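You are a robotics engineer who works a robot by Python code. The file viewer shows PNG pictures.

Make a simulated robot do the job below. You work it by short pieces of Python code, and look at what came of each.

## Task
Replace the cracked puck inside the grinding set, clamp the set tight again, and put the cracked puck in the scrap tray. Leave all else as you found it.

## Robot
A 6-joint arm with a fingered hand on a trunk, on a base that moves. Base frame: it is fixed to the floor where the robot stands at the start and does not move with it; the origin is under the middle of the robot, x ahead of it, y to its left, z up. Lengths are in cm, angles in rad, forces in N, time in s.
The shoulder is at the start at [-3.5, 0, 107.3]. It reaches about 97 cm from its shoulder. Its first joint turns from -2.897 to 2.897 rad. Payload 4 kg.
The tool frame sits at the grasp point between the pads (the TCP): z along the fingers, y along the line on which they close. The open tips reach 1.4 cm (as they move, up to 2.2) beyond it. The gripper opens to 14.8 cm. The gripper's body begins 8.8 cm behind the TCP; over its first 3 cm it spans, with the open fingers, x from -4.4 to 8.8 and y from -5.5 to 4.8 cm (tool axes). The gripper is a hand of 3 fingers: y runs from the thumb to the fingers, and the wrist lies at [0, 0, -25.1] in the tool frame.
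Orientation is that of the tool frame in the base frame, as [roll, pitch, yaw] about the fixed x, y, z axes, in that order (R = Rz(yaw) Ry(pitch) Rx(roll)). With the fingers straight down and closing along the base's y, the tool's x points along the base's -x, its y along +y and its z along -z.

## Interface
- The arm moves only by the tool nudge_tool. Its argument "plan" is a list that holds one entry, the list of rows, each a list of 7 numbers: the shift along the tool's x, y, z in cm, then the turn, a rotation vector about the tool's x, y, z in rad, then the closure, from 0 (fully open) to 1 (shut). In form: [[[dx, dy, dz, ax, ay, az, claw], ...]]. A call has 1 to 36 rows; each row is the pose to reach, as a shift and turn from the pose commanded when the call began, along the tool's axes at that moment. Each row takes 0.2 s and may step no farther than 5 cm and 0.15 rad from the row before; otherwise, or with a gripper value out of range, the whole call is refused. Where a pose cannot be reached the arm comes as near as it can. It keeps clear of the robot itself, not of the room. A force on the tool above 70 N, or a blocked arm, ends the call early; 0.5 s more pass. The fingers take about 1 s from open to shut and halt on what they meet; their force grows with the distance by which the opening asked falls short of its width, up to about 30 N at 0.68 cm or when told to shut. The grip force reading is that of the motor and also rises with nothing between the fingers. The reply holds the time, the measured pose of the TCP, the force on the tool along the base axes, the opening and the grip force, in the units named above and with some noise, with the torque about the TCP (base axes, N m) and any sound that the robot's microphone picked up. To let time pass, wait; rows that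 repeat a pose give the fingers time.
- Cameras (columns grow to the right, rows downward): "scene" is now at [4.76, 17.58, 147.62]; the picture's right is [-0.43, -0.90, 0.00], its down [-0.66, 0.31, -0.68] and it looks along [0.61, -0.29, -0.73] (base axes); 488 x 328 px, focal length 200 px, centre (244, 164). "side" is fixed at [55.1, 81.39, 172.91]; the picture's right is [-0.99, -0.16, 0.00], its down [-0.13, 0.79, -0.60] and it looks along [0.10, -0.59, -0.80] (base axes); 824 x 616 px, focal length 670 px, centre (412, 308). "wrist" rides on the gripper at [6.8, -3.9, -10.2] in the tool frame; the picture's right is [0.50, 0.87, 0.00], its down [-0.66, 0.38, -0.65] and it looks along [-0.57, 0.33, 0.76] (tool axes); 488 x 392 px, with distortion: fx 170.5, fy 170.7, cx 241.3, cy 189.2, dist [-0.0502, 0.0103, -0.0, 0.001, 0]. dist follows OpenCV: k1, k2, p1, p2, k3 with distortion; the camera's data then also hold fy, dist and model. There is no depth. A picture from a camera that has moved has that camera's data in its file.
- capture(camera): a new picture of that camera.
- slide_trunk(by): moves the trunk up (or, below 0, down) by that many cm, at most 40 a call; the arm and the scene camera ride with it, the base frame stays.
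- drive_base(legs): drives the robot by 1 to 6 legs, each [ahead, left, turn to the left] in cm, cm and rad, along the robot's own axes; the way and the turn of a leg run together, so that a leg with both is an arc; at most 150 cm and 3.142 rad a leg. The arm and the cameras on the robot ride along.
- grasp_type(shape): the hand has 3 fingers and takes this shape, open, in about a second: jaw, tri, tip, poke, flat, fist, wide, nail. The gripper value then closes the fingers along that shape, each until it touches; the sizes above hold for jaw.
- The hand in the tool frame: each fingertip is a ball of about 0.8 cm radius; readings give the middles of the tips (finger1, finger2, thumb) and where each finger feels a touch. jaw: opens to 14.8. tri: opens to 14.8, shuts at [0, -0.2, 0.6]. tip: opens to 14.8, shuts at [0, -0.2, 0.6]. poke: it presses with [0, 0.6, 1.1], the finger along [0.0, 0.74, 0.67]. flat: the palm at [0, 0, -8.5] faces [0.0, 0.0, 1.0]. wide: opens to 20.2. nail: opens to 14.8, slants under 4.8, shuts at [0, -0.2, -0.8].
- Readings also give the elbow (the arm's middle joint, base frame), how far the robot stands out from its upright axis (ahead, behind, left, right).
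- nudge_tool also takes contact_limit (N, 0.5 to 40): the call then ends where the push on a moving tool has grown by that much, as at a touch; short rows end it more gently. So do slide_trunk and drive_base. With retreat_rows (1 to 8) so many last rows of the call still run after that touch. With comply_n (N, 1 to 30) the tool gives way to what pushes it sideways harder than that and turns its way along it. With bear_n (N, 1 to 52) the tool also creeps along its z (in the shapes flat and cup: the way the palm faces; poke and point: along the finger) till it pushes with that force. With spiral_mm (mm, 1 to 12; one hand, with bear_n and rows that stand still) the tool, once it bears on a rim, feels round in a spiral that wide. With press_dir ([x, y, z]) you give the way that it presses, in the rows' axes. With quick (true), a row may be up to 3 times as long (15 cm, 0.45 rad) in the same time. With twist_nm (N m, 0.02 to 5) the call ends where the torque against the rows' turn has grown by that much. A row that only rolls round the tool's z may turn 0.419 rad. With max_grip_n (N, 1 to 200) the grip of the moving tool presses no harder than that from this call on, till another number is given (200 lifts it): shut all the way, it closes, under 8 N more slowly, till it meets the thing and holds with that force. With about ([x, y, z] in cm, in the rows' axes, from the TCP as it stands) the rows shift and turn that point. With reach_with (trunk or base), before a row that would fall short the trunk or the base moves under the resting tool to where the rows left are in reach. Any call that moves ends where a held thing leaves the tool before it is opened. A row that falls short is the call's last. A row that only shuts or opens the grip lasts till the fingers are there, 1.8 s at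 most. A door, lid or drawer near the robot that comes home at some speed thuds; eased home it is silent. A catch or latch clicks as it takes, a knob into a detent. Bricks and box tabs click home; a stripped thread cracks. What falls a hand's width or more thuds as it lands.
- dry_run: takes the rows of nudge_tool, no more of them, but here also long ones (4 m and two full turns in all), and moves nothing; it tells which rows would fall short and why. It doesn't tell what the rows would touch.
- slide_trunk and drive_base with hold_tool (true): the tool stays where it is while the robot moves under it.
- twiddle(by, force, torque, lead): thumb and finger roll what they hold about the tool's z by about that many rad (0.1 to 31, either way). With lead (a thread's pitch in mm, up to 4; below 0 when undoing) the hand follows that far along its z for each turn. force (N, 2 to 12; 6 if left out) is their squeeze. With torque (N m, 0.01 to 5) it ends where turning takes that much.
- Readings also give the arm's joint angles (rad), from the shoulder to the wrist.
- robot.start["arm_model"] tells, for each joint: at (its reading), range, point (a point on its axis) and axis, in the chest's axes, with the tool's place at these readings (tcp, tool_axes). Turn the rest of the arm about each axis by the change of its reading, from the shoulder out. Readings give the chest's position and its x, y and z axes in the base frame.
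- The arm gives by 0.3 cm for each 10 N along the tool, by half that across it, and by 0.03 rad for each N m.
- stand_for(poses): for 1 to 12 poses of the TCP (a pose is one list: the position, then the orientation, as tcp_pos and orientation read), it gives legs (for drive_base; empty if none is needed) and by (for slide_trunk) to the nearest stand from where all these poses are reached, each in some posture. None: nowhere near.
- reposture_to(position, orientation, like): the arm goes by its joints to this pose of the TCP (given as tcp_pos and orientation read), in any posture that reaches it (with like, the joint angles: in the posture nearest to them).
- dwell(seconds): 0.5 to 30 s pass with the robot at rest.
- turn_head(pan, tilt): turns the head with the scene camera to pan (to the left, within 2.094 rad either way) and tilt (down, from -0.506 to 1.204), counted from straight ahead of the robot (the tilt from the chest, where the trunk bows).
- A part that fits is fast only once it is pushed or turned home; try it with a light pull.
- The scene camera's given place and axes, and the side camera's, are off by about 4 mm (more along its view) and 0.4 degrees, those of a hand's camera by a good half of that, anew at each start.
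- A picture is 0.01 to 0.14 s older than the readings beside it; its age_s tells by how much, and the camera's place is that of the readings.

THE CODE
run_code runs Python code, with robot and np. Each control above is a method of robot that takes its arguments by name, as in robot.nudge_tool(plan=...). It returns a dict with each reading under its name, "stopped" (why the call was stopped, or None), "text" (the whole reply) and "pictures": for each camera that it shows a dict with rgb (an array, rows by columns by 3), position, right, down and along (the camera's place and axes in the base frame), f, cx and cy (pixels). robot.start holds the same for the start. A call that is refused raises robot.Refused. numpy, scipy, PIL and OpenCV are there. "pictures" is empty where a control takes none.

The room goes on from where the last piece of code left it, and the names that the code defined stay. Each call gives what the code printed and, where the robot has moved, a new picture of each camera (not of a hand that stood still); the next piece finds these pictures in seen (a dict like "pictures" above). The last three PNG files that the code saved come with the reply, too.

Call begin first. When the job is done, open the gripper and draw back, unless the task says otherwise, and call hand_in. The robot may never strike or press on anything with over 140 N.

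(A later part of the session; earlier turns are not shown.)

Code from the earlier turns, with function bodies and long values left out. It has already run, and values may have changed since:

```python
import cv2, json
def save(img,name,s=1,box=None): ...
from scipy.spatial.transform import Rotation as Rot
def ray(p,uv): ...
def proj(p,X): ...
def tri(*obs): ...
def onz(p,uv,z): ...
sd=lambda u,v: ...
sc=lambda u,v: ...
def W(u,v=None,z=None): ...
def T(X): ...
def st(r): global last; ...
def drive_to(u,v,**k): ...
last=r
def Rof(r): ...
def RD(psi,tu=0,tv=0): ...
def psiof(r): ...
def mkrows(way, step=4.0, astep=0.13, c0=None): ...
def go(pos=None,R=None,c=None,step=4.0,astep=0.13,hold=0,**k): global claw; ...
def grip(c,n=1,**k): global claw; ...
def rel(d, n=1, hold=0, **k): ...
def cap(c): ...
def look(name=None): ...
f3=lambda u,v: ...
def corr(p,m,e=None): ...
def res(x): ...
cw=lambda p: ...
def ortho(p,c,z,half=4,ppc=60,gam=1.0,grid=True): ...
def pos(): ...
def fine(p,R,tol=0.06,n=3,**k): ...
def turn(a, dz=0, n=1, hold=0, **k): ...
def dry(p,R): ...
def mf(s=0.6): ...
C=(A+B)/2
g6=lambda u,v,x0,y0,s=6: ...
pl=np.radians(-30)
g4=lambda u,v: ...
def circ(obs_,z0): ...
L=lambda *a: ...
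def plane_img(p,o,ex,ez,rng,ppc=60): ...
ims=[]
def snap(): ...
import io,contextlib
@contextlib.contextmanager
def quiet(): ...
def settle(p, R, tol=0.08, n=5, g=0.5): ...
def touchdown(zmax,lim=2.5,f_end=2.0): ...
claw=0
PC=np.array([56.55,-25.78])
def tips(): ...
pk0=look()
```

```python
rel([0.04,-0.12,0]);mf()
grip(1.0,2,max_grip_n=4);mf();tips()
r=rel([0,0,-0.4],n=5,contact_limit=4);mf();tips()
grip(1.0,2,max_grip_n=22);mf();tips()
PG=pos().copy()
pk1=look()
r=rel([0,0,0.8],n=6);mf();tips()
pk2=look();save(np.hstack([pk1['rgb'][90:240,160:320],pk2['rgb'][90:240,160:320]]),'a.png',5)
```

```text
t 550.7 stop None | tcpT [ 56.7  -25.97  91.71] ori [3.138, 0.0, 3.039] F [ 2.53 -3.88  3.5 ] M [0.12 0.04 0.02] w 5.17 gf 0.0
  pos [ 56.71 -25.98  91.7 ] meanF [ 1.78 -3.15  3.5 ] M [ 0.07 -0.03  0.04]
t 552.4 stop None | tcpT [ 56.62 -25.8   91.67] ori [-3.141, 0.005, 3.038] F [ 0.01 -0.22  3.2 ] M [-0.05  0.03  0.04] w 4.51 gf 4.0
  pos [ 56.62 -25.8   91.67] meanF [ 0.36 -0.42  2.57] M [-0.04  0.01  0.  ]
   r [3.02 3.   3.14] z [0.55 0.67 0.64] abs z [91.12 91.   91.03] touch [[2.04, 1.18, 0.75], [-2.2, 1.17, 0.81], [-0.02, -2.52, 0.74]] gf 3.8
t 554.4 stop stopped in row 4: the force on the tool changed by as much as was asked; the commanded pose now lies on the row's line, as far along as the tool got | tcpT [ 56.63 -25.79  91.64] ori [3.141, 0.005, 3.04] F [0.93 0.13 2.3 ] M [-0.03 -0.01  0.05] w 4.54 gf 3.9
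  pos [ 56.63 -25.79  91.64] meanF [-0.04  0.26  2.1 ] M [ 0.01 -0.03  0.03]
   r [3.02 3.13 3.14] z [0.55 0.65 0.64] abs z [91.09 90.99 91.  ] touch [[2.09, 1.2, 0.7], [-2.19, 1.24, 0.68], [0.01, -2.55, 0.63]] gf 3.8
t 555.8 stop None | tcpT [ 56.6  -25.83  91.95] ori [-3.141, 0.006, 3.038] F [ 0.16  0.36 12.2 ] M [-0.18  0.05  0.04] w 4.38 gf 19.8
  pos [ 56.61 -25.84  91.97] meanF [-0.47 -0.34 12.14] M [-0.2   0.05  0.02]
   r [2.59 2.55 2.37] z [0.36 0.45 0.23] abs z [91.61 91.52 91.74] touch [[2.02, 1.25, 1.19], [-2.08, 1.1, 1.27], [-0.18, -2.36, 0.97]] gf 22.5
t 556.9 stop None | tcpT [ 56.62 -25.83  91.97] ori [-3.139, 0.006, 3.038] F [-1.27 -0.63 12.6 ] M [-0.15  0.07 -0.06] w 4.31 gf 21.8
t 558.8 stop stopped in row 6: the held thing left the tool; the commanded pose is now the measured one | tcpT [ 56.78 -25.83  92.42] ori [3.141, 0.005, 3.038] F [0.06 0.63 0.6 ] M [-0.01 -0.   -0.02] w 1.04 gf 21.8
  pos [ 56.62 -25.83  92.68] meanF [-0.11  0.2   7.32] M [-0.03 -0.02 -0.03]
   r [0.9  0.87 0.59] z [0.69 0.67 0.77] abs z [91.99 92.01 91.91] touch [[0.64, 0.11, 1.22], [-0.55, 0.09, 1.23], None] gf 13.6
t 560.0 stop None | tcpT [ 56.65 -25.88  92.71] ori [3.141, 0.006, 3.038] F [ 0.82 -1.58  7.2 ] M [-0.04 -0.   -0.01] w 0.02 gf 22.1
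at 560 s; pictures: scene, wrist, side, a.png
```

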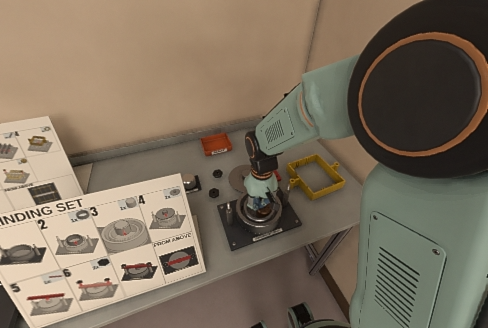

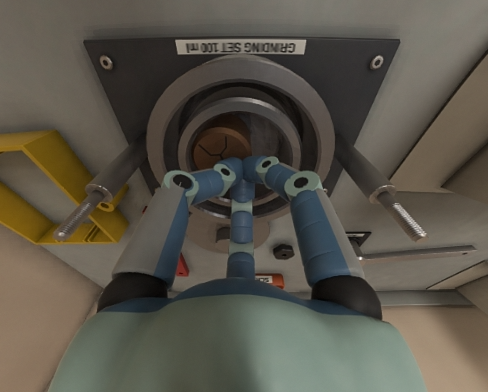

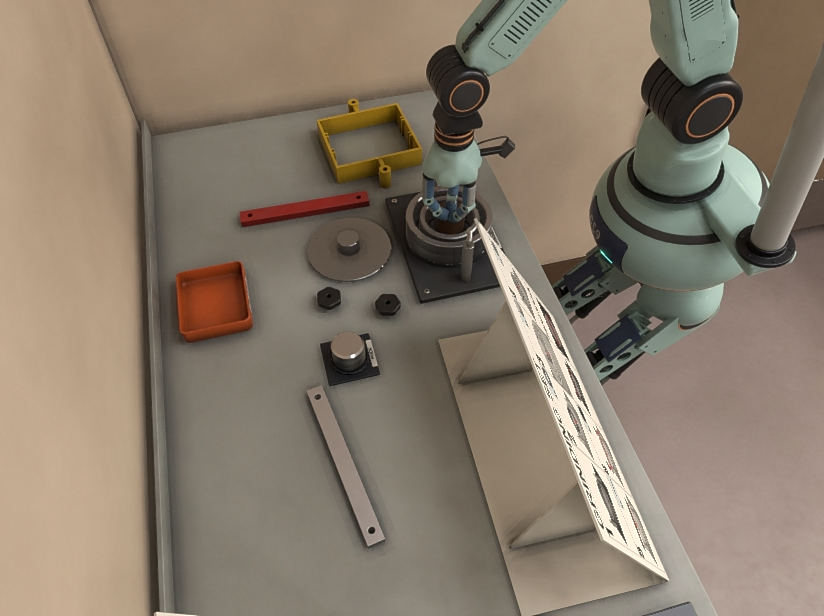

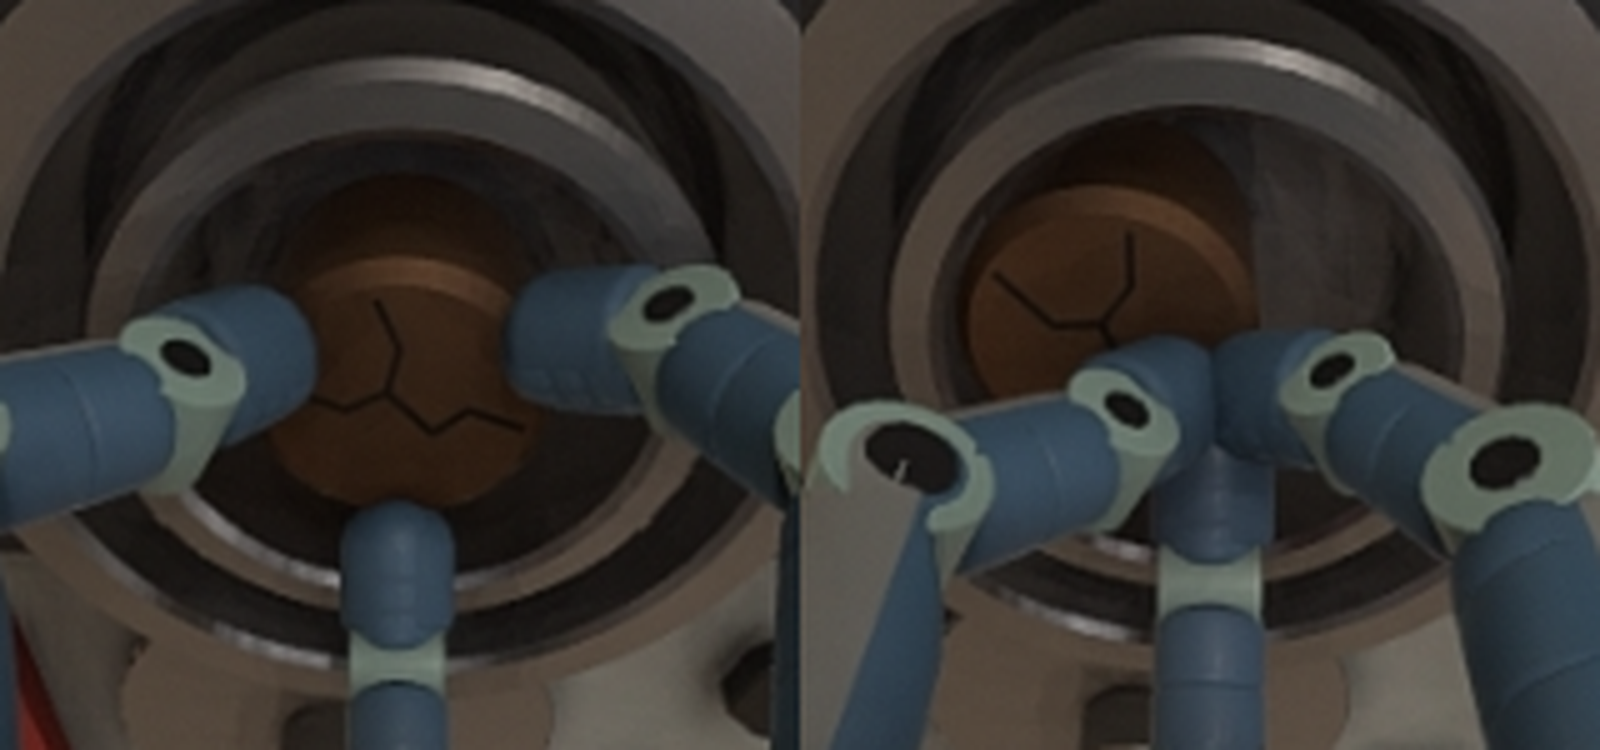

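```python
rel([0,0,3],n=4)
grip(0.5,2)
go([C[0]+6.5,C[1],99.5],pl,hold=2);b3=look()
save(np.hstack([ortho(cw(b3),C,91.25,8,50,.7)]),'a.png')
```

```text
t 561.3 stop None | tcpT [ 56.74 -25.85  95.53] ori [3.141, 0.005, 3.038] F [-0.26 -0.32  0.  ] M [0.01 0.   0.02] w 0.02 gf 21.8
t 562.6 stop None | tcpT [ 56.74 -25.85  95.52] ori [3.141, 0.005, 3.038] F [ 0.04 -0.89  0.2 ] M [0.   0.   0.01] w 7.45 gf 0.1
t 563.7 stop None | tcpT [ 63.1  -25.71  99.25] ori [-3.139, 0.0, 3.036] F [ 0.91 -0.41 -0.3 ] M [-0.01  0.03  0.  ] w 7.46 gf 0.2
t 564.2 stop None | tcpT [ 63.09 -25.7   99.25] ori [-3.141, 0.0, 3.036] F [-0.53  1.01 -1.1 ] M [0.01 0.02 0.03] w 7.46 gf 0.2
at 564 s; pictures: scene, wrist, side, a.png
```

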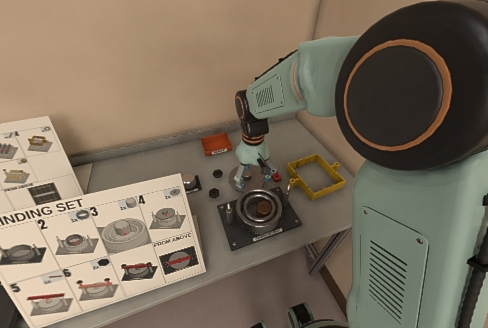

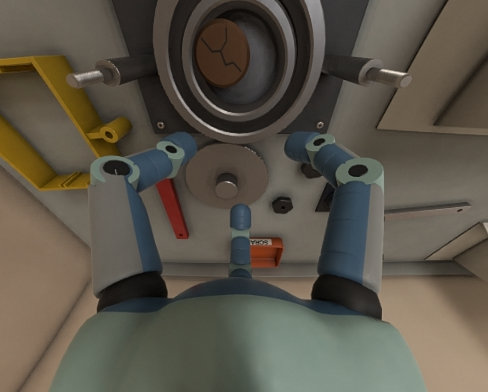

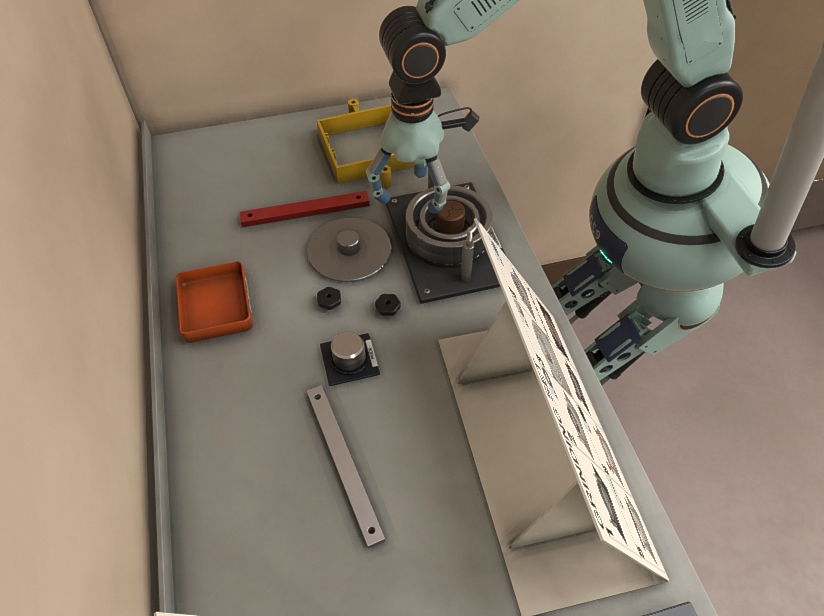

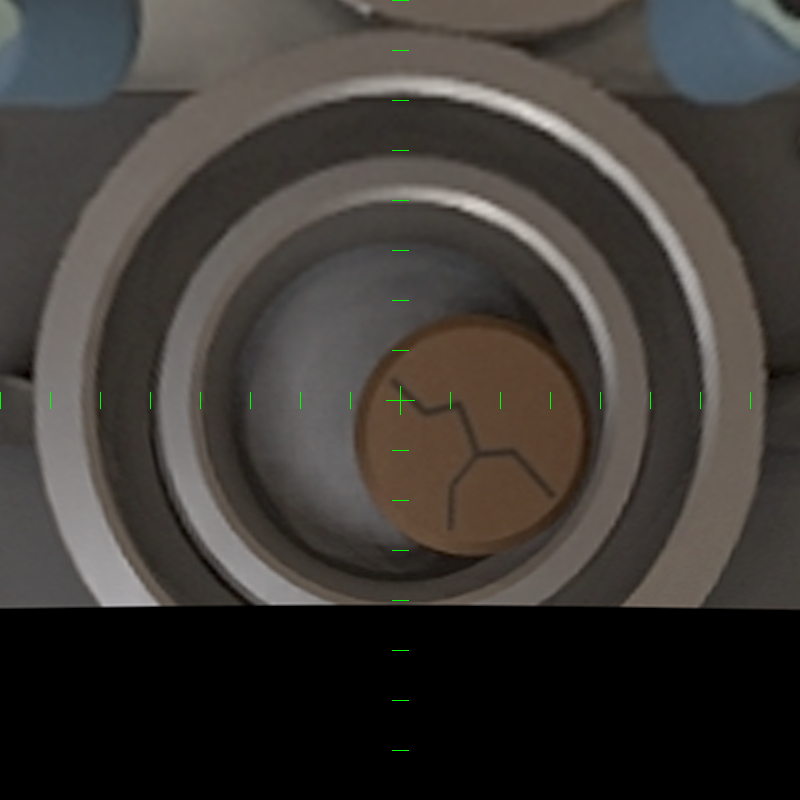

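```python
pp=C[:2]+[-0.72,-1.48]
with quiet():
    grip(0.87,2);go([*pp,95],pl,step=2);go([*pp,93.4],pl,step=1,contact_limit=4);settle([*pp,93.4],pl)
touchdown(1.2,lim=3,f_end=3)
r=robot.nudge_tool(plan=[[[0,0,0,0,0,0,claw]]*5],bear_n=10);st(r);tips()
d=Rof(last).T@W([0.72,1.48,0]);n=12
r=robot.nudge_tool(plan=[[[d[0]*i/n,d[1]*i/n,0,0,0,0,claw] for i in range(1,n+1)]],bear_n=10);st(r);tips()
a=look();save(a['rgb'],'a.png',6,(160,90,320,240))
```

```text
touch at [ 56.   -27.36  92.79] F [0.06 0.49 5.43] tips [[1.51, 0.86, 0.6], [-1.59, 0.88, 0.56], [0.04, -1.68, 0.6]] touch [[1.47, 0.8, 1.5], None, [-0.03, -1.88, 1.51]] ball bottom 91.40333333333334
t 580.7 stop None | tcpT [ 55.99 -27.36  92.61] ori [-3.141, 0.001, 3.045] F [ 0.33  1.94 13.4 ] M [-0.04  0.04  0.02] w 1.88 gf 0.0
   r [1.5  1.54 1.44] z [0.43 0.45 0.5 ] abs z [92.18 92.16 92.11] touch [[1.11, 0.57, 1.35], [-1.08, 0.66, 1.37], [0.09, -1.5, 1.35]] gf 0.0
t 583.6 stop None | tcpT [ 56.63 -26.04  92.69] ori [-3.137, 0.001, 3.047] F [-0.66 -2.44  9.4 ] M [-0.18  0.07  0.01] w 1.84 gf 0.1
   r [1.78 1.82 1.59] z [0.65 0.59 0.6 ] abs z [92.04 92.1  92.09] touch [None, None, [0.04, -1.78, 1.48]] gf 0.1
t 584.1 stop None | tcpT [ 56.67 -26.01  92.67] ori [-3.133, 0.001, 3.044] F [-2.5  -1.17 11.4 ] M [-0.2   0.11 -0.04] w 1.9 gf 0.1
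at 584 s; pictures: scene, wrist, side, a.png
```

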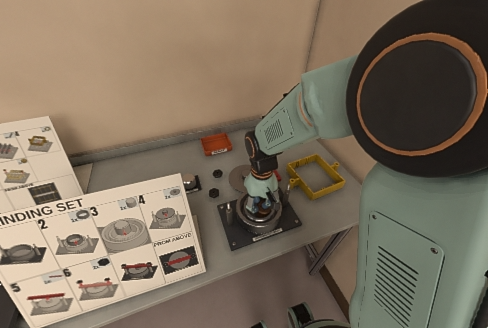

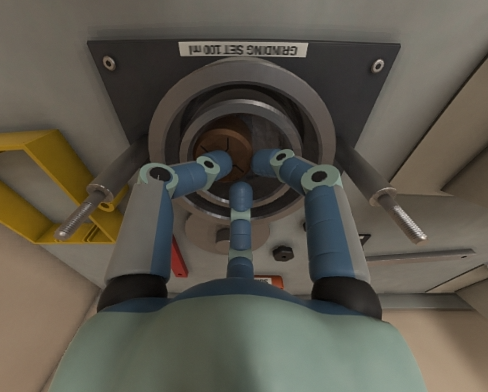

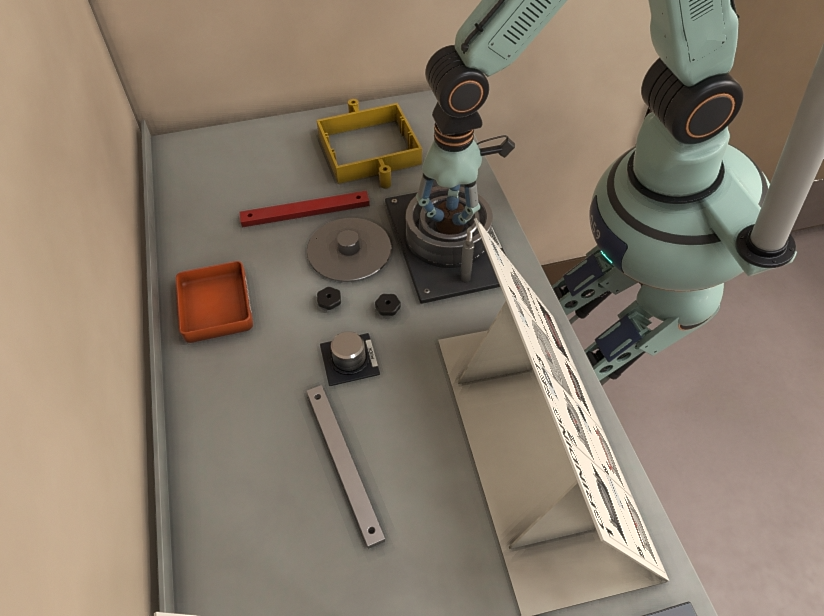

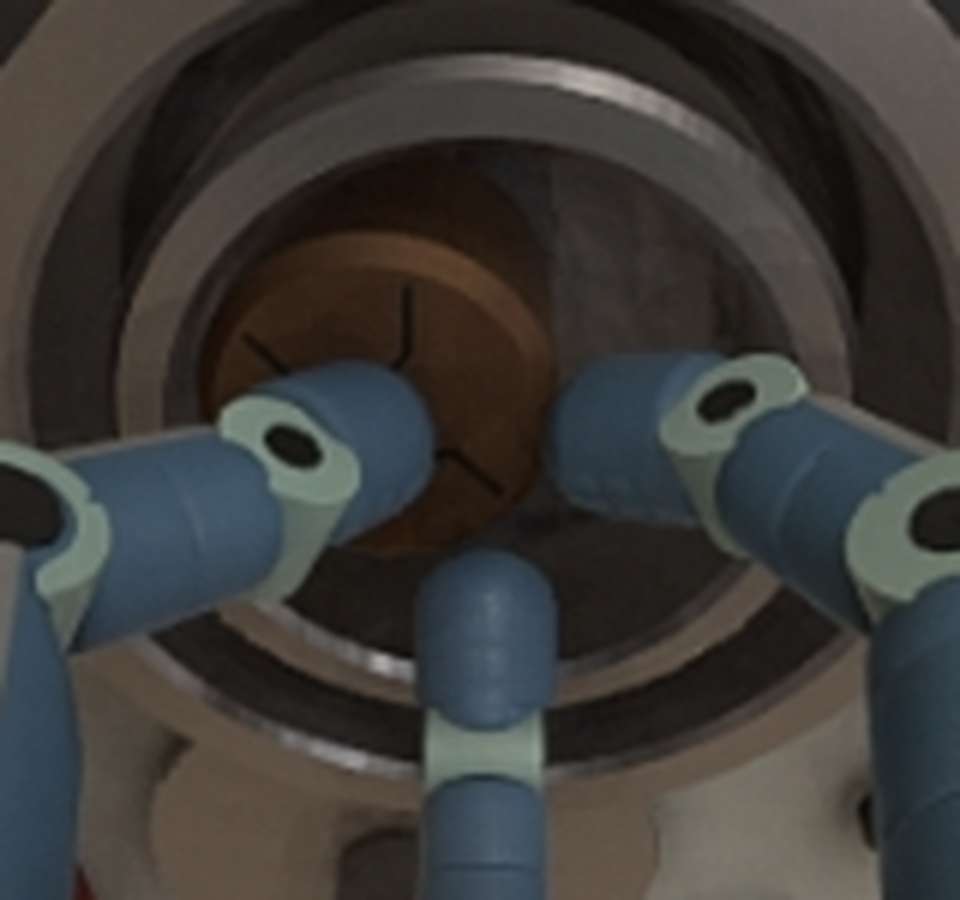

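```python
rel([0,0,2.5],n=3)
dirn=np.array([0.72,1.48])/1.646
p2=np.radians(-86)
hc=pp+0.4*dirn
with quiet():
    grip(0.71,2);go([*hc,95],p2,step=2);go([*hc,93.3],p2,step=1,contact_limit=4);settle([*hc,93.3],p2)
tips()
touchdown(1.6,lim=3,f_end=4);tips()
a=look();save(a['rgb'],'a.png',6,(160,90,320,240))
```

```text
t 585.2 stop None | tcpT [ 56.56 -25.73  94.96] ori [3.141, 0.001, 3.046] F [ 0.05 -0.13  0.2 ] M [ 0.03 -0.01  0.01] w 1.95 gf 0.2
   r [2.93 2.95 2.94] z [0.6  0.54 0.68] abs z [92.69 92.75 92.61] touch None gf 0.0
touch at [ 56.07 -27.03  92.17] F [-0.35 -0.48  4.86] tips [[2.52, 1.49, 0.6], [-2.46, 1.57, 0.59], [-0.02, -2.9, 0.56]] touch [None, [-2.57, 1.21, 0.96], [-0.09, -2.58, 1.01]] ball bottom 90.78666666666668
   r [2.93 2.92 2.9 ] z [0.6  0.59 0.56] abs z [91.57 91.58 91.61] touch [None, [-2.57, 1.21, 0.96], [-0.09, -2.58, 1.01]] gf 0.1
t 598.6 stop None | tcpT [ 56.05 -27.01  92.15] ori [3.141, 0.002, 2.064] F [0.56 0.51 4.5 ] M [-0.08  0.01  0.01] w 4.34 gf 0.0
at 599 s; pictures: scene, wrist, side, a.png
```

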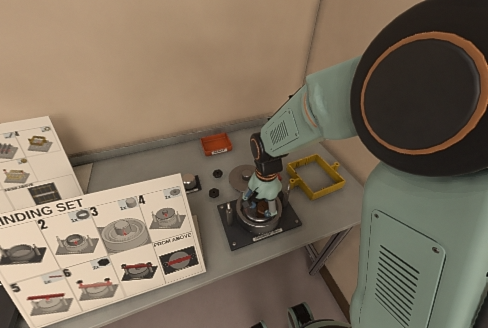

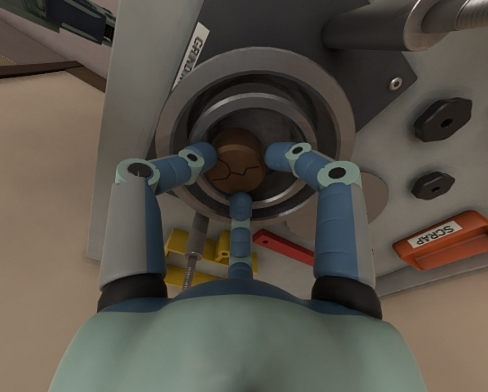

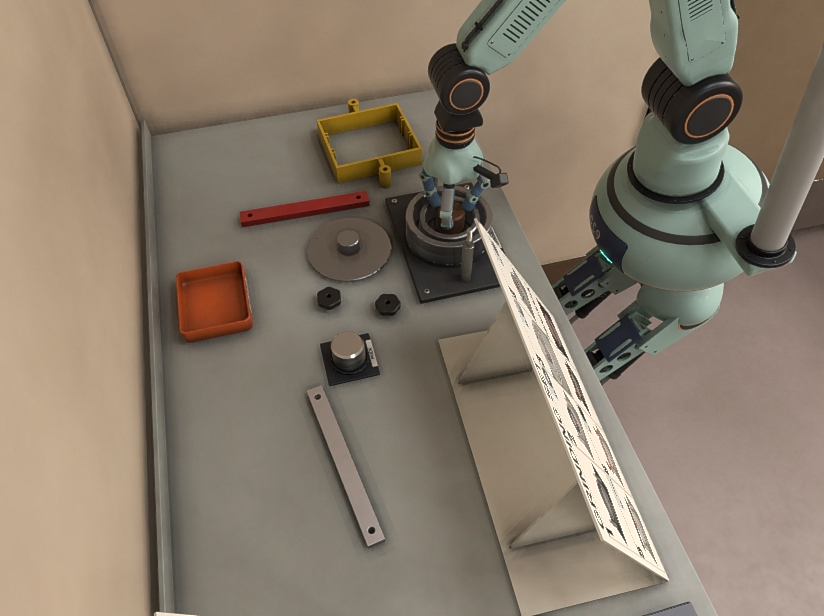

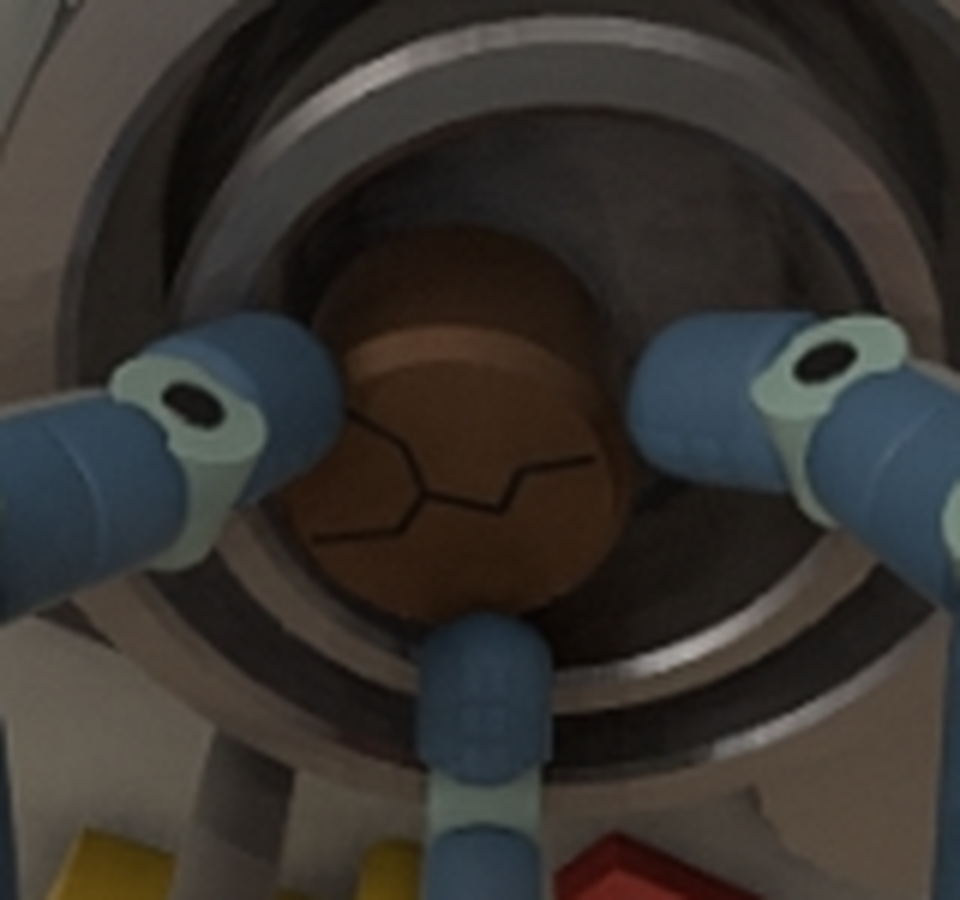

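```python
def bearmove(dv,n,N,**k):
    d=Rof(last).T@W([dv[0],dv[1],0])
    return st(robot.nudge_tool(plan=[[[float(d[0]*i/n),float(d[1]*i/n),0,0,0,0,float(claw)] for i in range(1,n+1)]],bear_n=N,**k))
bearmove(dirn*0.8,8,6);tips()
a=look()
bearmove(dirn*0.8,8,6);tips()
b=look()
save(np.hstack([ortho(cw(x),C,91.25,6,50,.7) for x in (a,b)]),'a.png')
```

```text
t 600.7 stop None | tcpT [ 56.32 -26.37  92.11] ori [-3.14, 0.004, 2.064] F [-1.12 -3.45  4.1 ] M [-0.09  0.04  0.01] w 4.42 gf 0.1
   r [2.93 3.09 3.02] z [0.6  0.61 0.61] abs z [91.51 91.5  91.5 ] touch [None, [-2.42, 1.3, 1.11], [-0.04, -2.68, 0.93]] gf 0.1
t 601.3 stop None | tcpT [ 56.33 -26.36  92.08] ori [-3.14, 0.002, 2.064] F [-1.33 -3.68  5.3 ] M [-0.06  0.05  0.02] w 4.49 gf 5.3
t 603.4 stop None | tcpT [ 56.68 -25.79  92.  ] ori [-3.14, 0.004, 2.064] F [-2.33 -3.23  5.8 ] M [-0.11  0.07 -0.03] w 4.45 gf 3.7
   r [2.45 3.09 3.02] z [0.5  0.65 0.61] abs z [91.5  91.35 91.39] touch [None, [-2.43, 1.28, 1.0], [-0.09, -2.59, 1.09]] gf 3.7
t 603.9 stop None | tcpT [ 56.66 -25.79  92.  ] ori [-3.14, 0.004, 2.064] F [-2.05 -3.57  5.7 ] M [-0.1   0.07 -0.02] w 4.34 gf 4.5
at 604 s; pictures: scene, wrist, side, a.png
```

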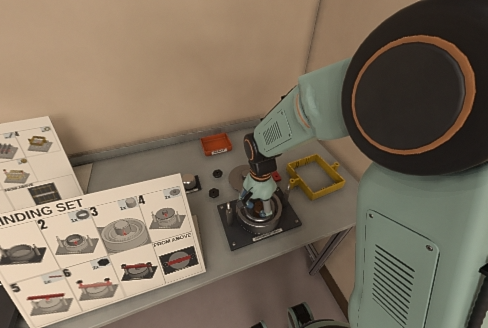

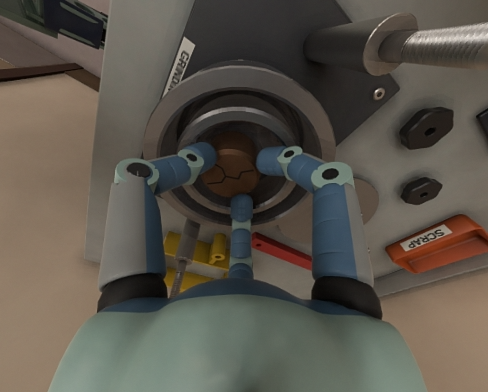

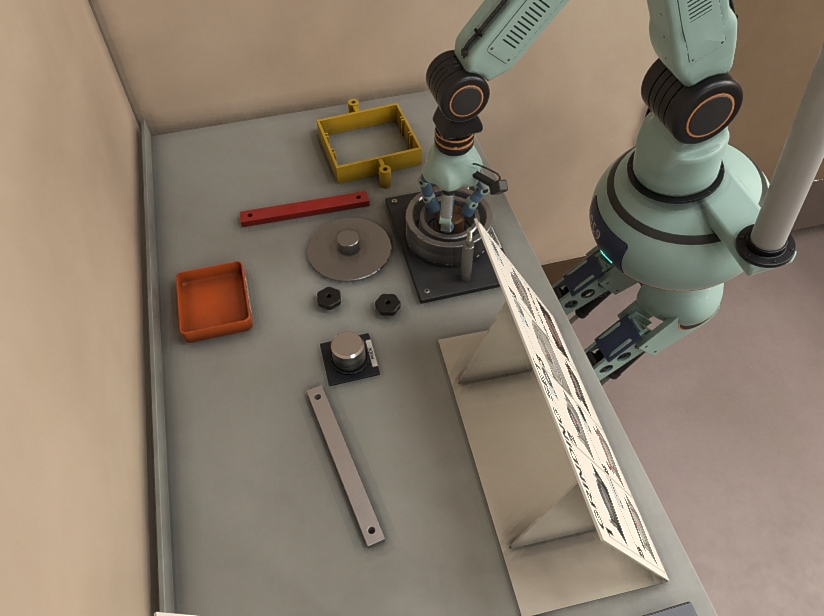

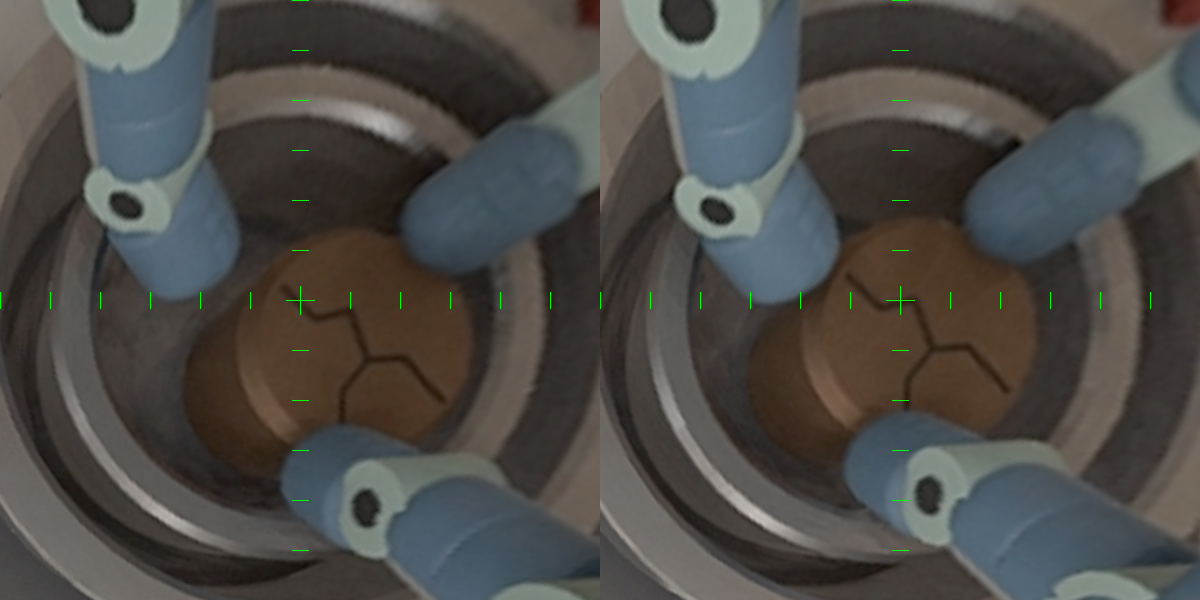

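```python
rel([0,0,2.5],n=4)
def topview(c=C,z=100.5,psi=pl,cl=0.4,back=5.5):
    R=RD(psi);cam=T(R@np.array([6.8,-3.9,0]));cam=cam/np.linalg.norm(cam)
    with quiet():
        go([c[0]-cam[0]*back,c[1]-cam[1]*back,z],psi,cl,hold=2)
        return look()
with quiet(): go([C[0],C[1],100],None,0.5)
b4=topview(psi=np.radians(-30))
b5=topview(psi=np.radians(-210))
save(np.hstack([ortho(cw(x),C,91.2,6,55,.7) for x in (b4,b5)]),'a.png')
```

```text
t 605.0 stop stopped in row 4: the held thing left the tool; the commanded pose is now the measured one | tcpT [ 56.81 -25.52  93.11] ori [3.141, 0.0, 2.063] F [-1.11 -0.27  0.3 ] M [-0.01  0.    0.03] w 4.33 gf 0.0
at 615 s; pictures: scene, wrist, side, a.png
```

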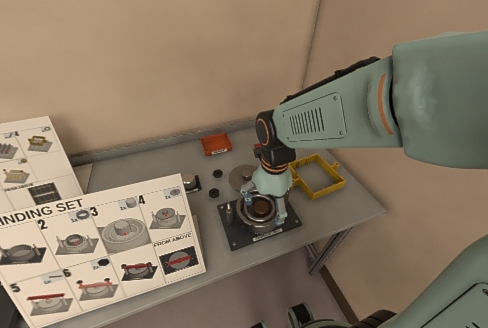

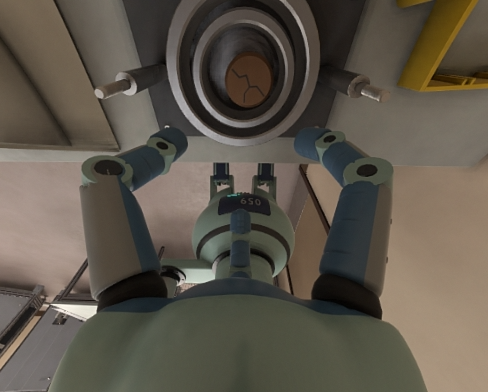

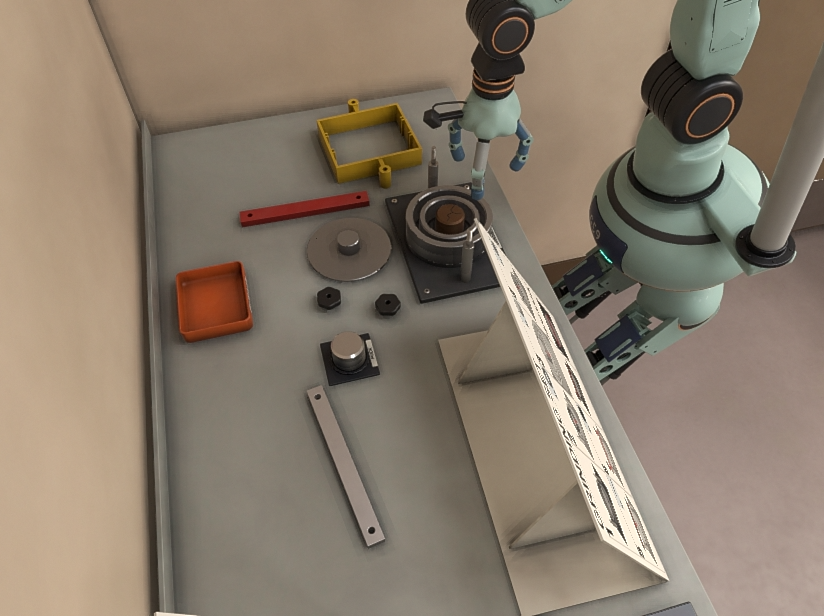

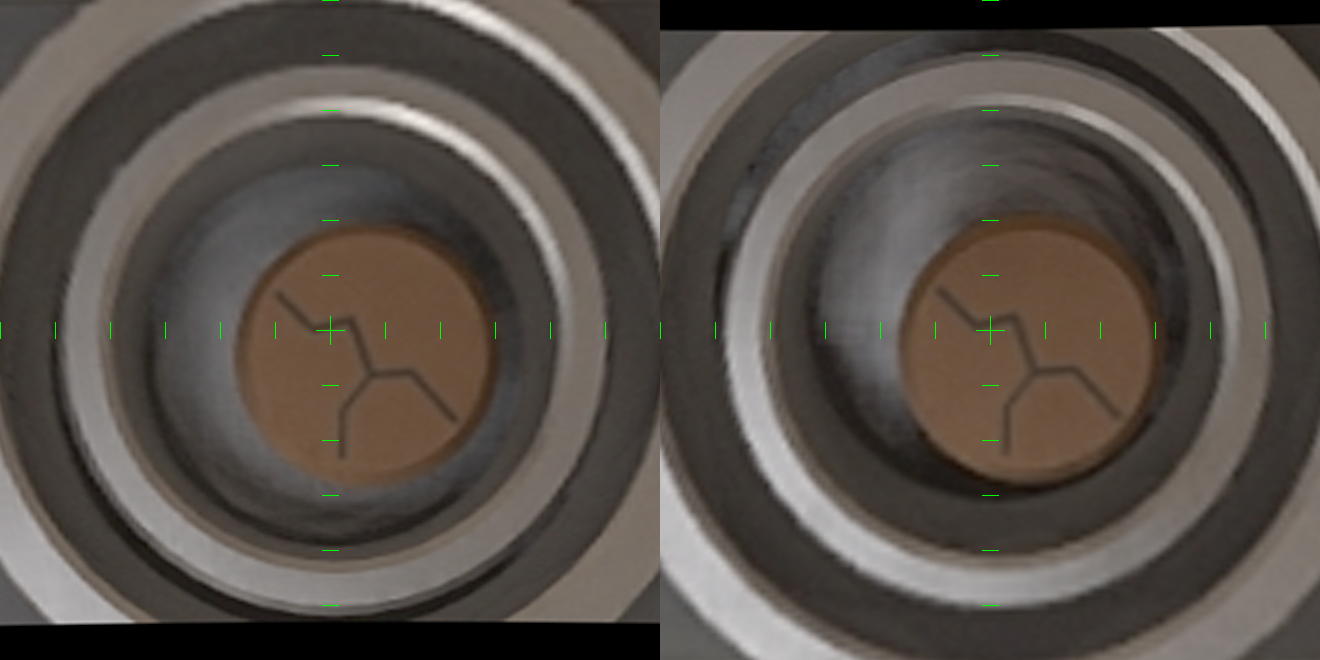

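```python
pp=C[:2]+[-0.4,-0.68];RC=C[:2]+[-0.07,-0.13]
hc=pp+0.2*dirn
with quiet():
    go([C[0],C[1],100.5],p2,0.5);grip(0.68,3);go([*hc,95],p2,step=2);go([*hc,93.2],p2,step=1,contact_limit=4);settle([*hc,93.2],p2)
tips()
touchdown(1.8,lim=3,f_end=3);tips()
d=RC-pos()[:2];print(d)
bearmove(d*1.1,8,7);tips()
a=look()
save(ortho(cw(a),C,91.2,6,60,.7),'a.png')
```

```text
r [3.03 3.17 3.28] z [0.66 0.57 0.63] abs z [92.51 92.6  92.54] touch None gf 0.1
touch at [ 56.37 -26.25  91.91] F [ 1.72 -0.13  3.53] tips [[2.64, 1.49, 0.66], [-2.63, 1.52, 0.63], [0.08, -3.19, 0.65]] touch [None, [-2.24, 1.36, 0.99], [-0.37, -3.69, 0.86]] ball bottom 90.46333333333334
   r [3.03 3.04 3.19] z [0.66 0.63 0.65] abs z [91.25 91.28 91.26] touch [None, [-2.24, 1.36, 0.99], [-0.37, -3.69, 0.86]] gf 0.0
[0.2 0.3]
t 634.1 stop None | tcpT [ 56.56 -26.13  91.66] ori [3.139, 0.005, 2.063] F [-1.16 -3.54  4.9 ] M [-0.15 -0.05 -0.04] w 4.84 gf 0.0
   r [3.03 3.18 3.21] z [0.66 0.59 0.67] abs z [91.   91.07 90.99] touch [None, [-2.59, 1.51, 0.73], [-0.21, -3.1, 0.8]] gf 0.0
t 634.6 stop None | tcpT [ 56.54 -26.12  91.64] ori [3.139, 0.005, 2.063] F [-0.63 -1.14  5.  ] M [-0.14 -0.01 -0.05] w 4.78 gf 0.0
at 635 s; pictures: scene, wrist, side, a.png
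```

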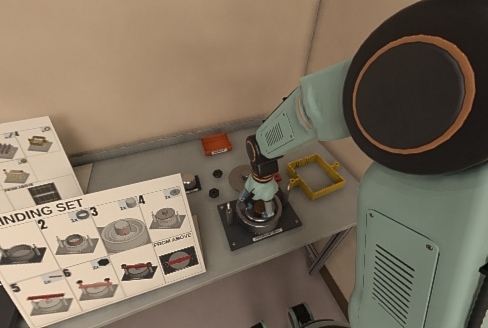

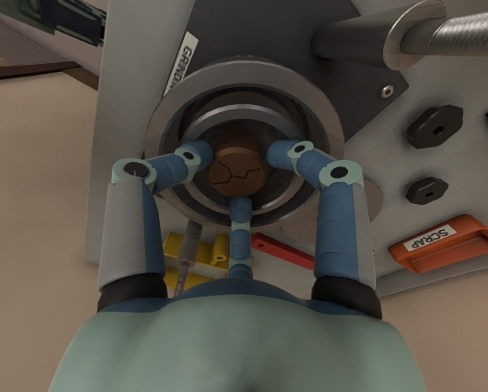

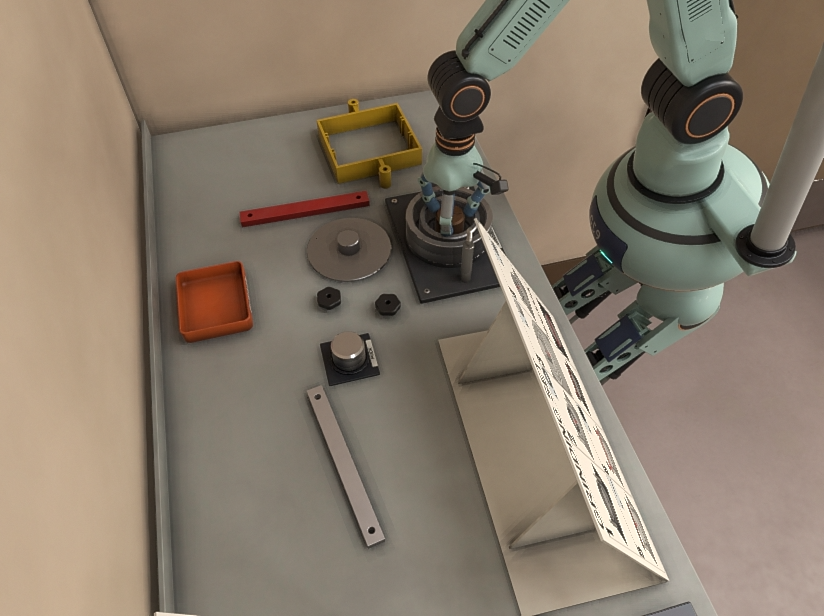

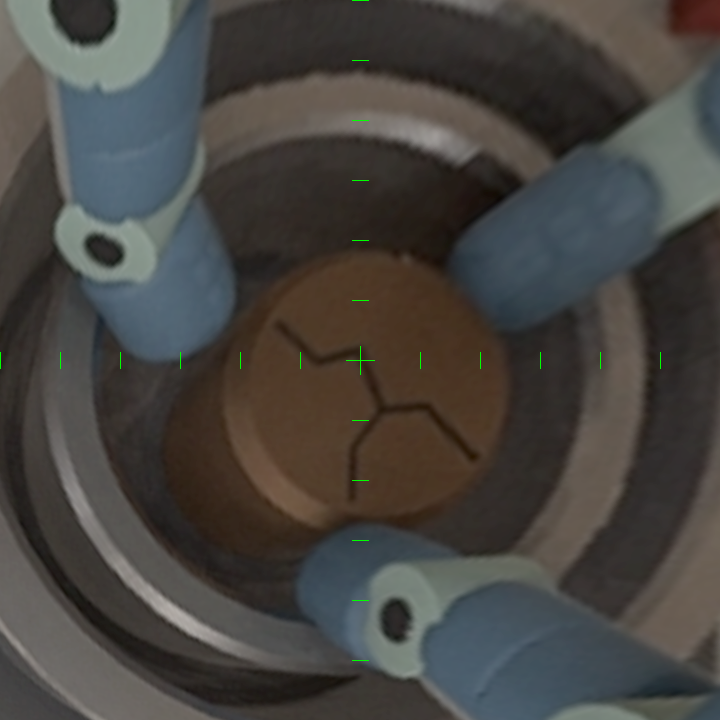

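```python
bearmove(dirn*0.25,6,10);tips();mf()
bearmove([0,0],8,12);tips();mf()
a=look()
save(ortho(cw(a),C,91.2,6,60,.7),'a.png')
```

```text
t 636.3 stop None | tcpT [ 56.46 -25.91  91.43] ori [3.141, 0.003, 2.063] F [-2.62 -2.88  8.5 ] M [-0.1  -0.08 -0.02] w 4.77 gf 0.1
   r [2.87 3.24 3.22] z [0.45 0.54 0.5 ] abs z [90.98 90.89 90.93] touch [[3.71, 2.19, 0.26], [-2.78, 1.74, 0.56], [-0.14, -2.68, 0.65]] gf 0.1
  pos [ 56.45 -25.93  91.43] meanF [-2.76 -2.74  8.01] M [-0.02 -0.13  0.02]
t 639.0 stop None | tcpT [ 56.43 -25.94  91.4 ] ori [3.138, -0.002, 2.068] F [-4.32 -3.98 12.1 ] M [ 0.15 -0.2   0.1 ] w 4.79 gf 0.1
   r [2.97 3.05 3.22] z [0.62 0.6  0.5 ] abs z [90.78 90.8  90.9 ] touch [[3.69, 2.19, 0.45], [-2.9, 1.73, 0.49], [-0.06, -2.56, 0.57]] gf 0.1
  pos [ 56.39 -25.93  91.41] meanF [-4.34 -4.38 12.73] M [ 0.06 -0.27  0.06]
t 640.1 stop None | tcpT [ 56.29 -25.85  91.3 ] ori [3.135, -0.001, 2.068] F [-3.46 -5.24 13.6 ] M [ 0.14 -0.25  0.08] w 4.73 gf 0.0
at 640 s; pictures: scene, wrist, side, a.png
```

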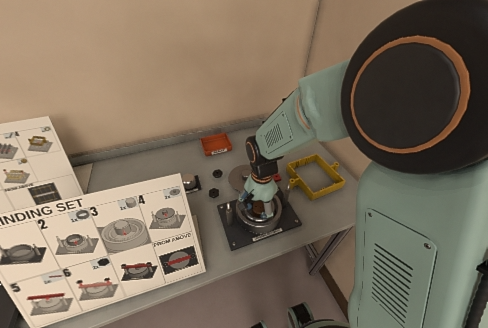

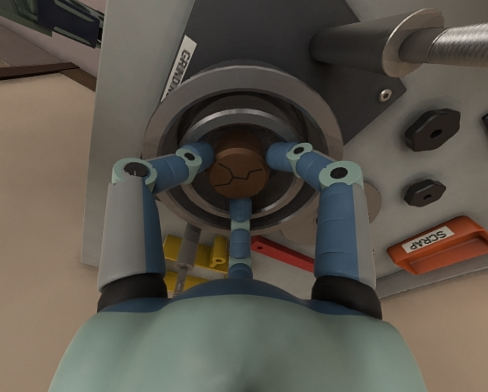

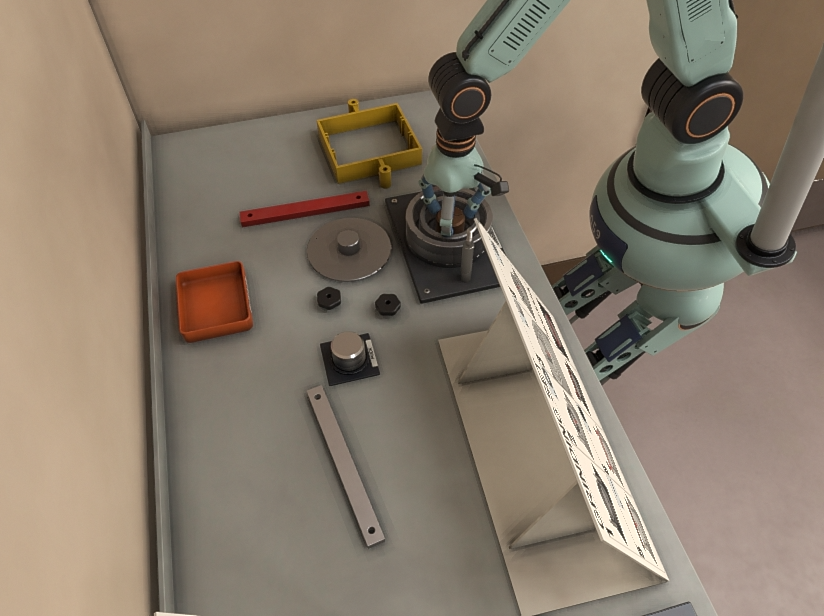

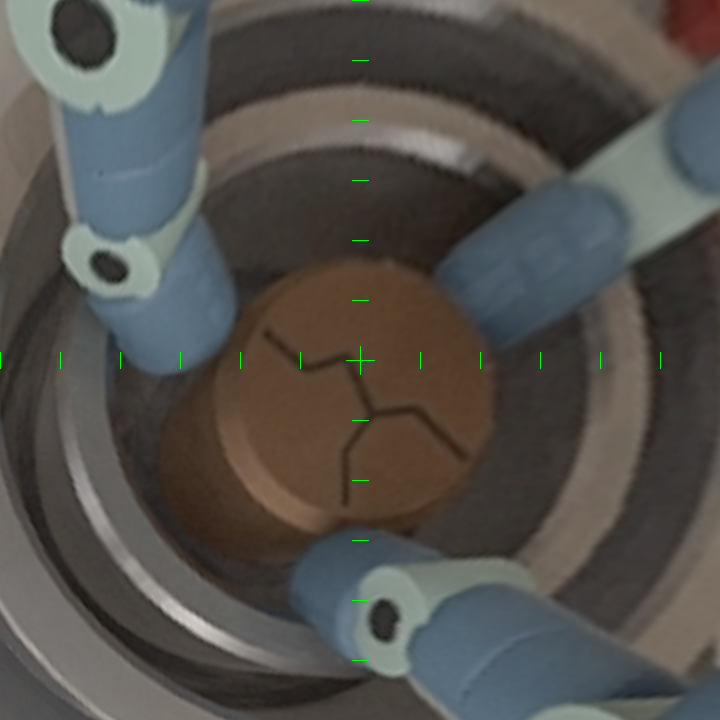

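```python
rel([-0.07,-0.12,0]);mf();tips()
grip(1.0,2,max_grip_n=7);mf();tips()
for i in range(3):
    r=rel([0,0,0.3],n=3);f=mf();tips()
    if r['stopped']:break
a=look();save(a['rgb'],'a.png',6,(160,90,320,240))
```

```text
t 640.6 stop None | tcpT [ 56.35 -25.88  91.45] ori [3.136, -0.002, 2.068] F [-3.51 -2.91 10.6 ] M [ 0.14 -0.15  0.04] w 4.67 gf 0.2
  pos [ 56.33 -25.93  91.47] meanF [-3.79 -2.7  11.57] M [ 0.22 -0.14  0.02]
   r [3.11 3.12 3.13] z [0.65 0.65 0.63] abs z [90.82 90.82 90.84] touch [[3.64, 2.24, 0.48], [-2.95, 1.73, 0.51], [-0.07, -3.01, 0.58]] gf 0.0
t 642.1 stop None | tcpT [ 56.43 -25.88  91.35] ori [3.139, 0.007, 2.063] F [-2.84 -0.69  8.3 ] M [-0.24 -0.04 -0.05] w 4.53 gf 7.3
  pos [ 56.43 -25.88  91.34] meanF [-2.42  0.64  9.01] M [-0.24 -0.07 -0.09]
   r [2.74 3.1  3.13] z [0.6  0.5  0.63] abs z [90.74 90.84 90.71] touch [[2.02, 1.1, 0.51], [-2.94, 1.59, 0.33], [-0.13, -2.63, 0.57]] gf 7.1
t 643.6 stop None | tcpT [ 56.36 -25.75  91.37] ori [3.141, 0.005, 2.063] F [-1.35 -2.02  2.4 ] M [-0.13  0.   -0.02] w 4.55 gf 7.2
  pos [ 56.36 -25.74  91.37] meanF [-0.58 -1.72  3.43] M [-0.13  0.    0.01]
   r [2.74 3.06 3.13] z [0.6  0.63 0.63] abs z [90.77 90.74 90.74] touch [[2.08, 1.16, 0.47], [-2.71, 1.39, 0.55], [-0.05, -2.59, 0.61]] gf 6.3
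t 644.9 stop None | tcpT [ 56.39 -25.76  91.41] ori [-3.141, 0.003, 2.065] F [-2.41  0.98 -2.5 ] M [-0.08  0.    0.01] w 4.54 gf 7.0
  pos [ 56.5  -25.89  91.42] meanF [-1.53  0.94 -2.26] M [-0.02  0.02 -0.01]
   r [2.74 3.08 3.28] z [0.6  0.67 0.56] abs z [90.82 90.75 90.86] touch [[2.05, 1.12, 0.62], [-2.58, 1.29, 0.5], [-0.15, -2.63, 0.56]] gf 7.0
t 646.2 stop None | tcpT [ 56.56 -25.81  91.61] ori [-3.14, 0.002, 2.064] F [-0.27  1.11 -5.7 ] M [0.   0.   0.02] w 4.54 gf 7.1
  pos [ 56.46 -25.83  92.03] meanF [ 0.22 -0.41 -1.19] M [ 0.03 -0.01  0.04]
   r [2.48 2.85 2.72] z [0.49 0.46 0.49] abs z [91.54 91.57 91.54] touch [[1.78, 1.0, 0.99], [-2.27, 0.87, 1.1], [-0.07, -2.24, 0.85]] gf 5.2
t 647.3 stop None | tcpT [ 56.5  -25.85  92.02] ori [-3.141, 0.001, 2.065] F [-0.49 -1.09  5.5 ] M [-0.06  0.04 -0.04] w 4.35 gf 5.0
at 647 s; pictures: scene, wrist, side, a.png
```

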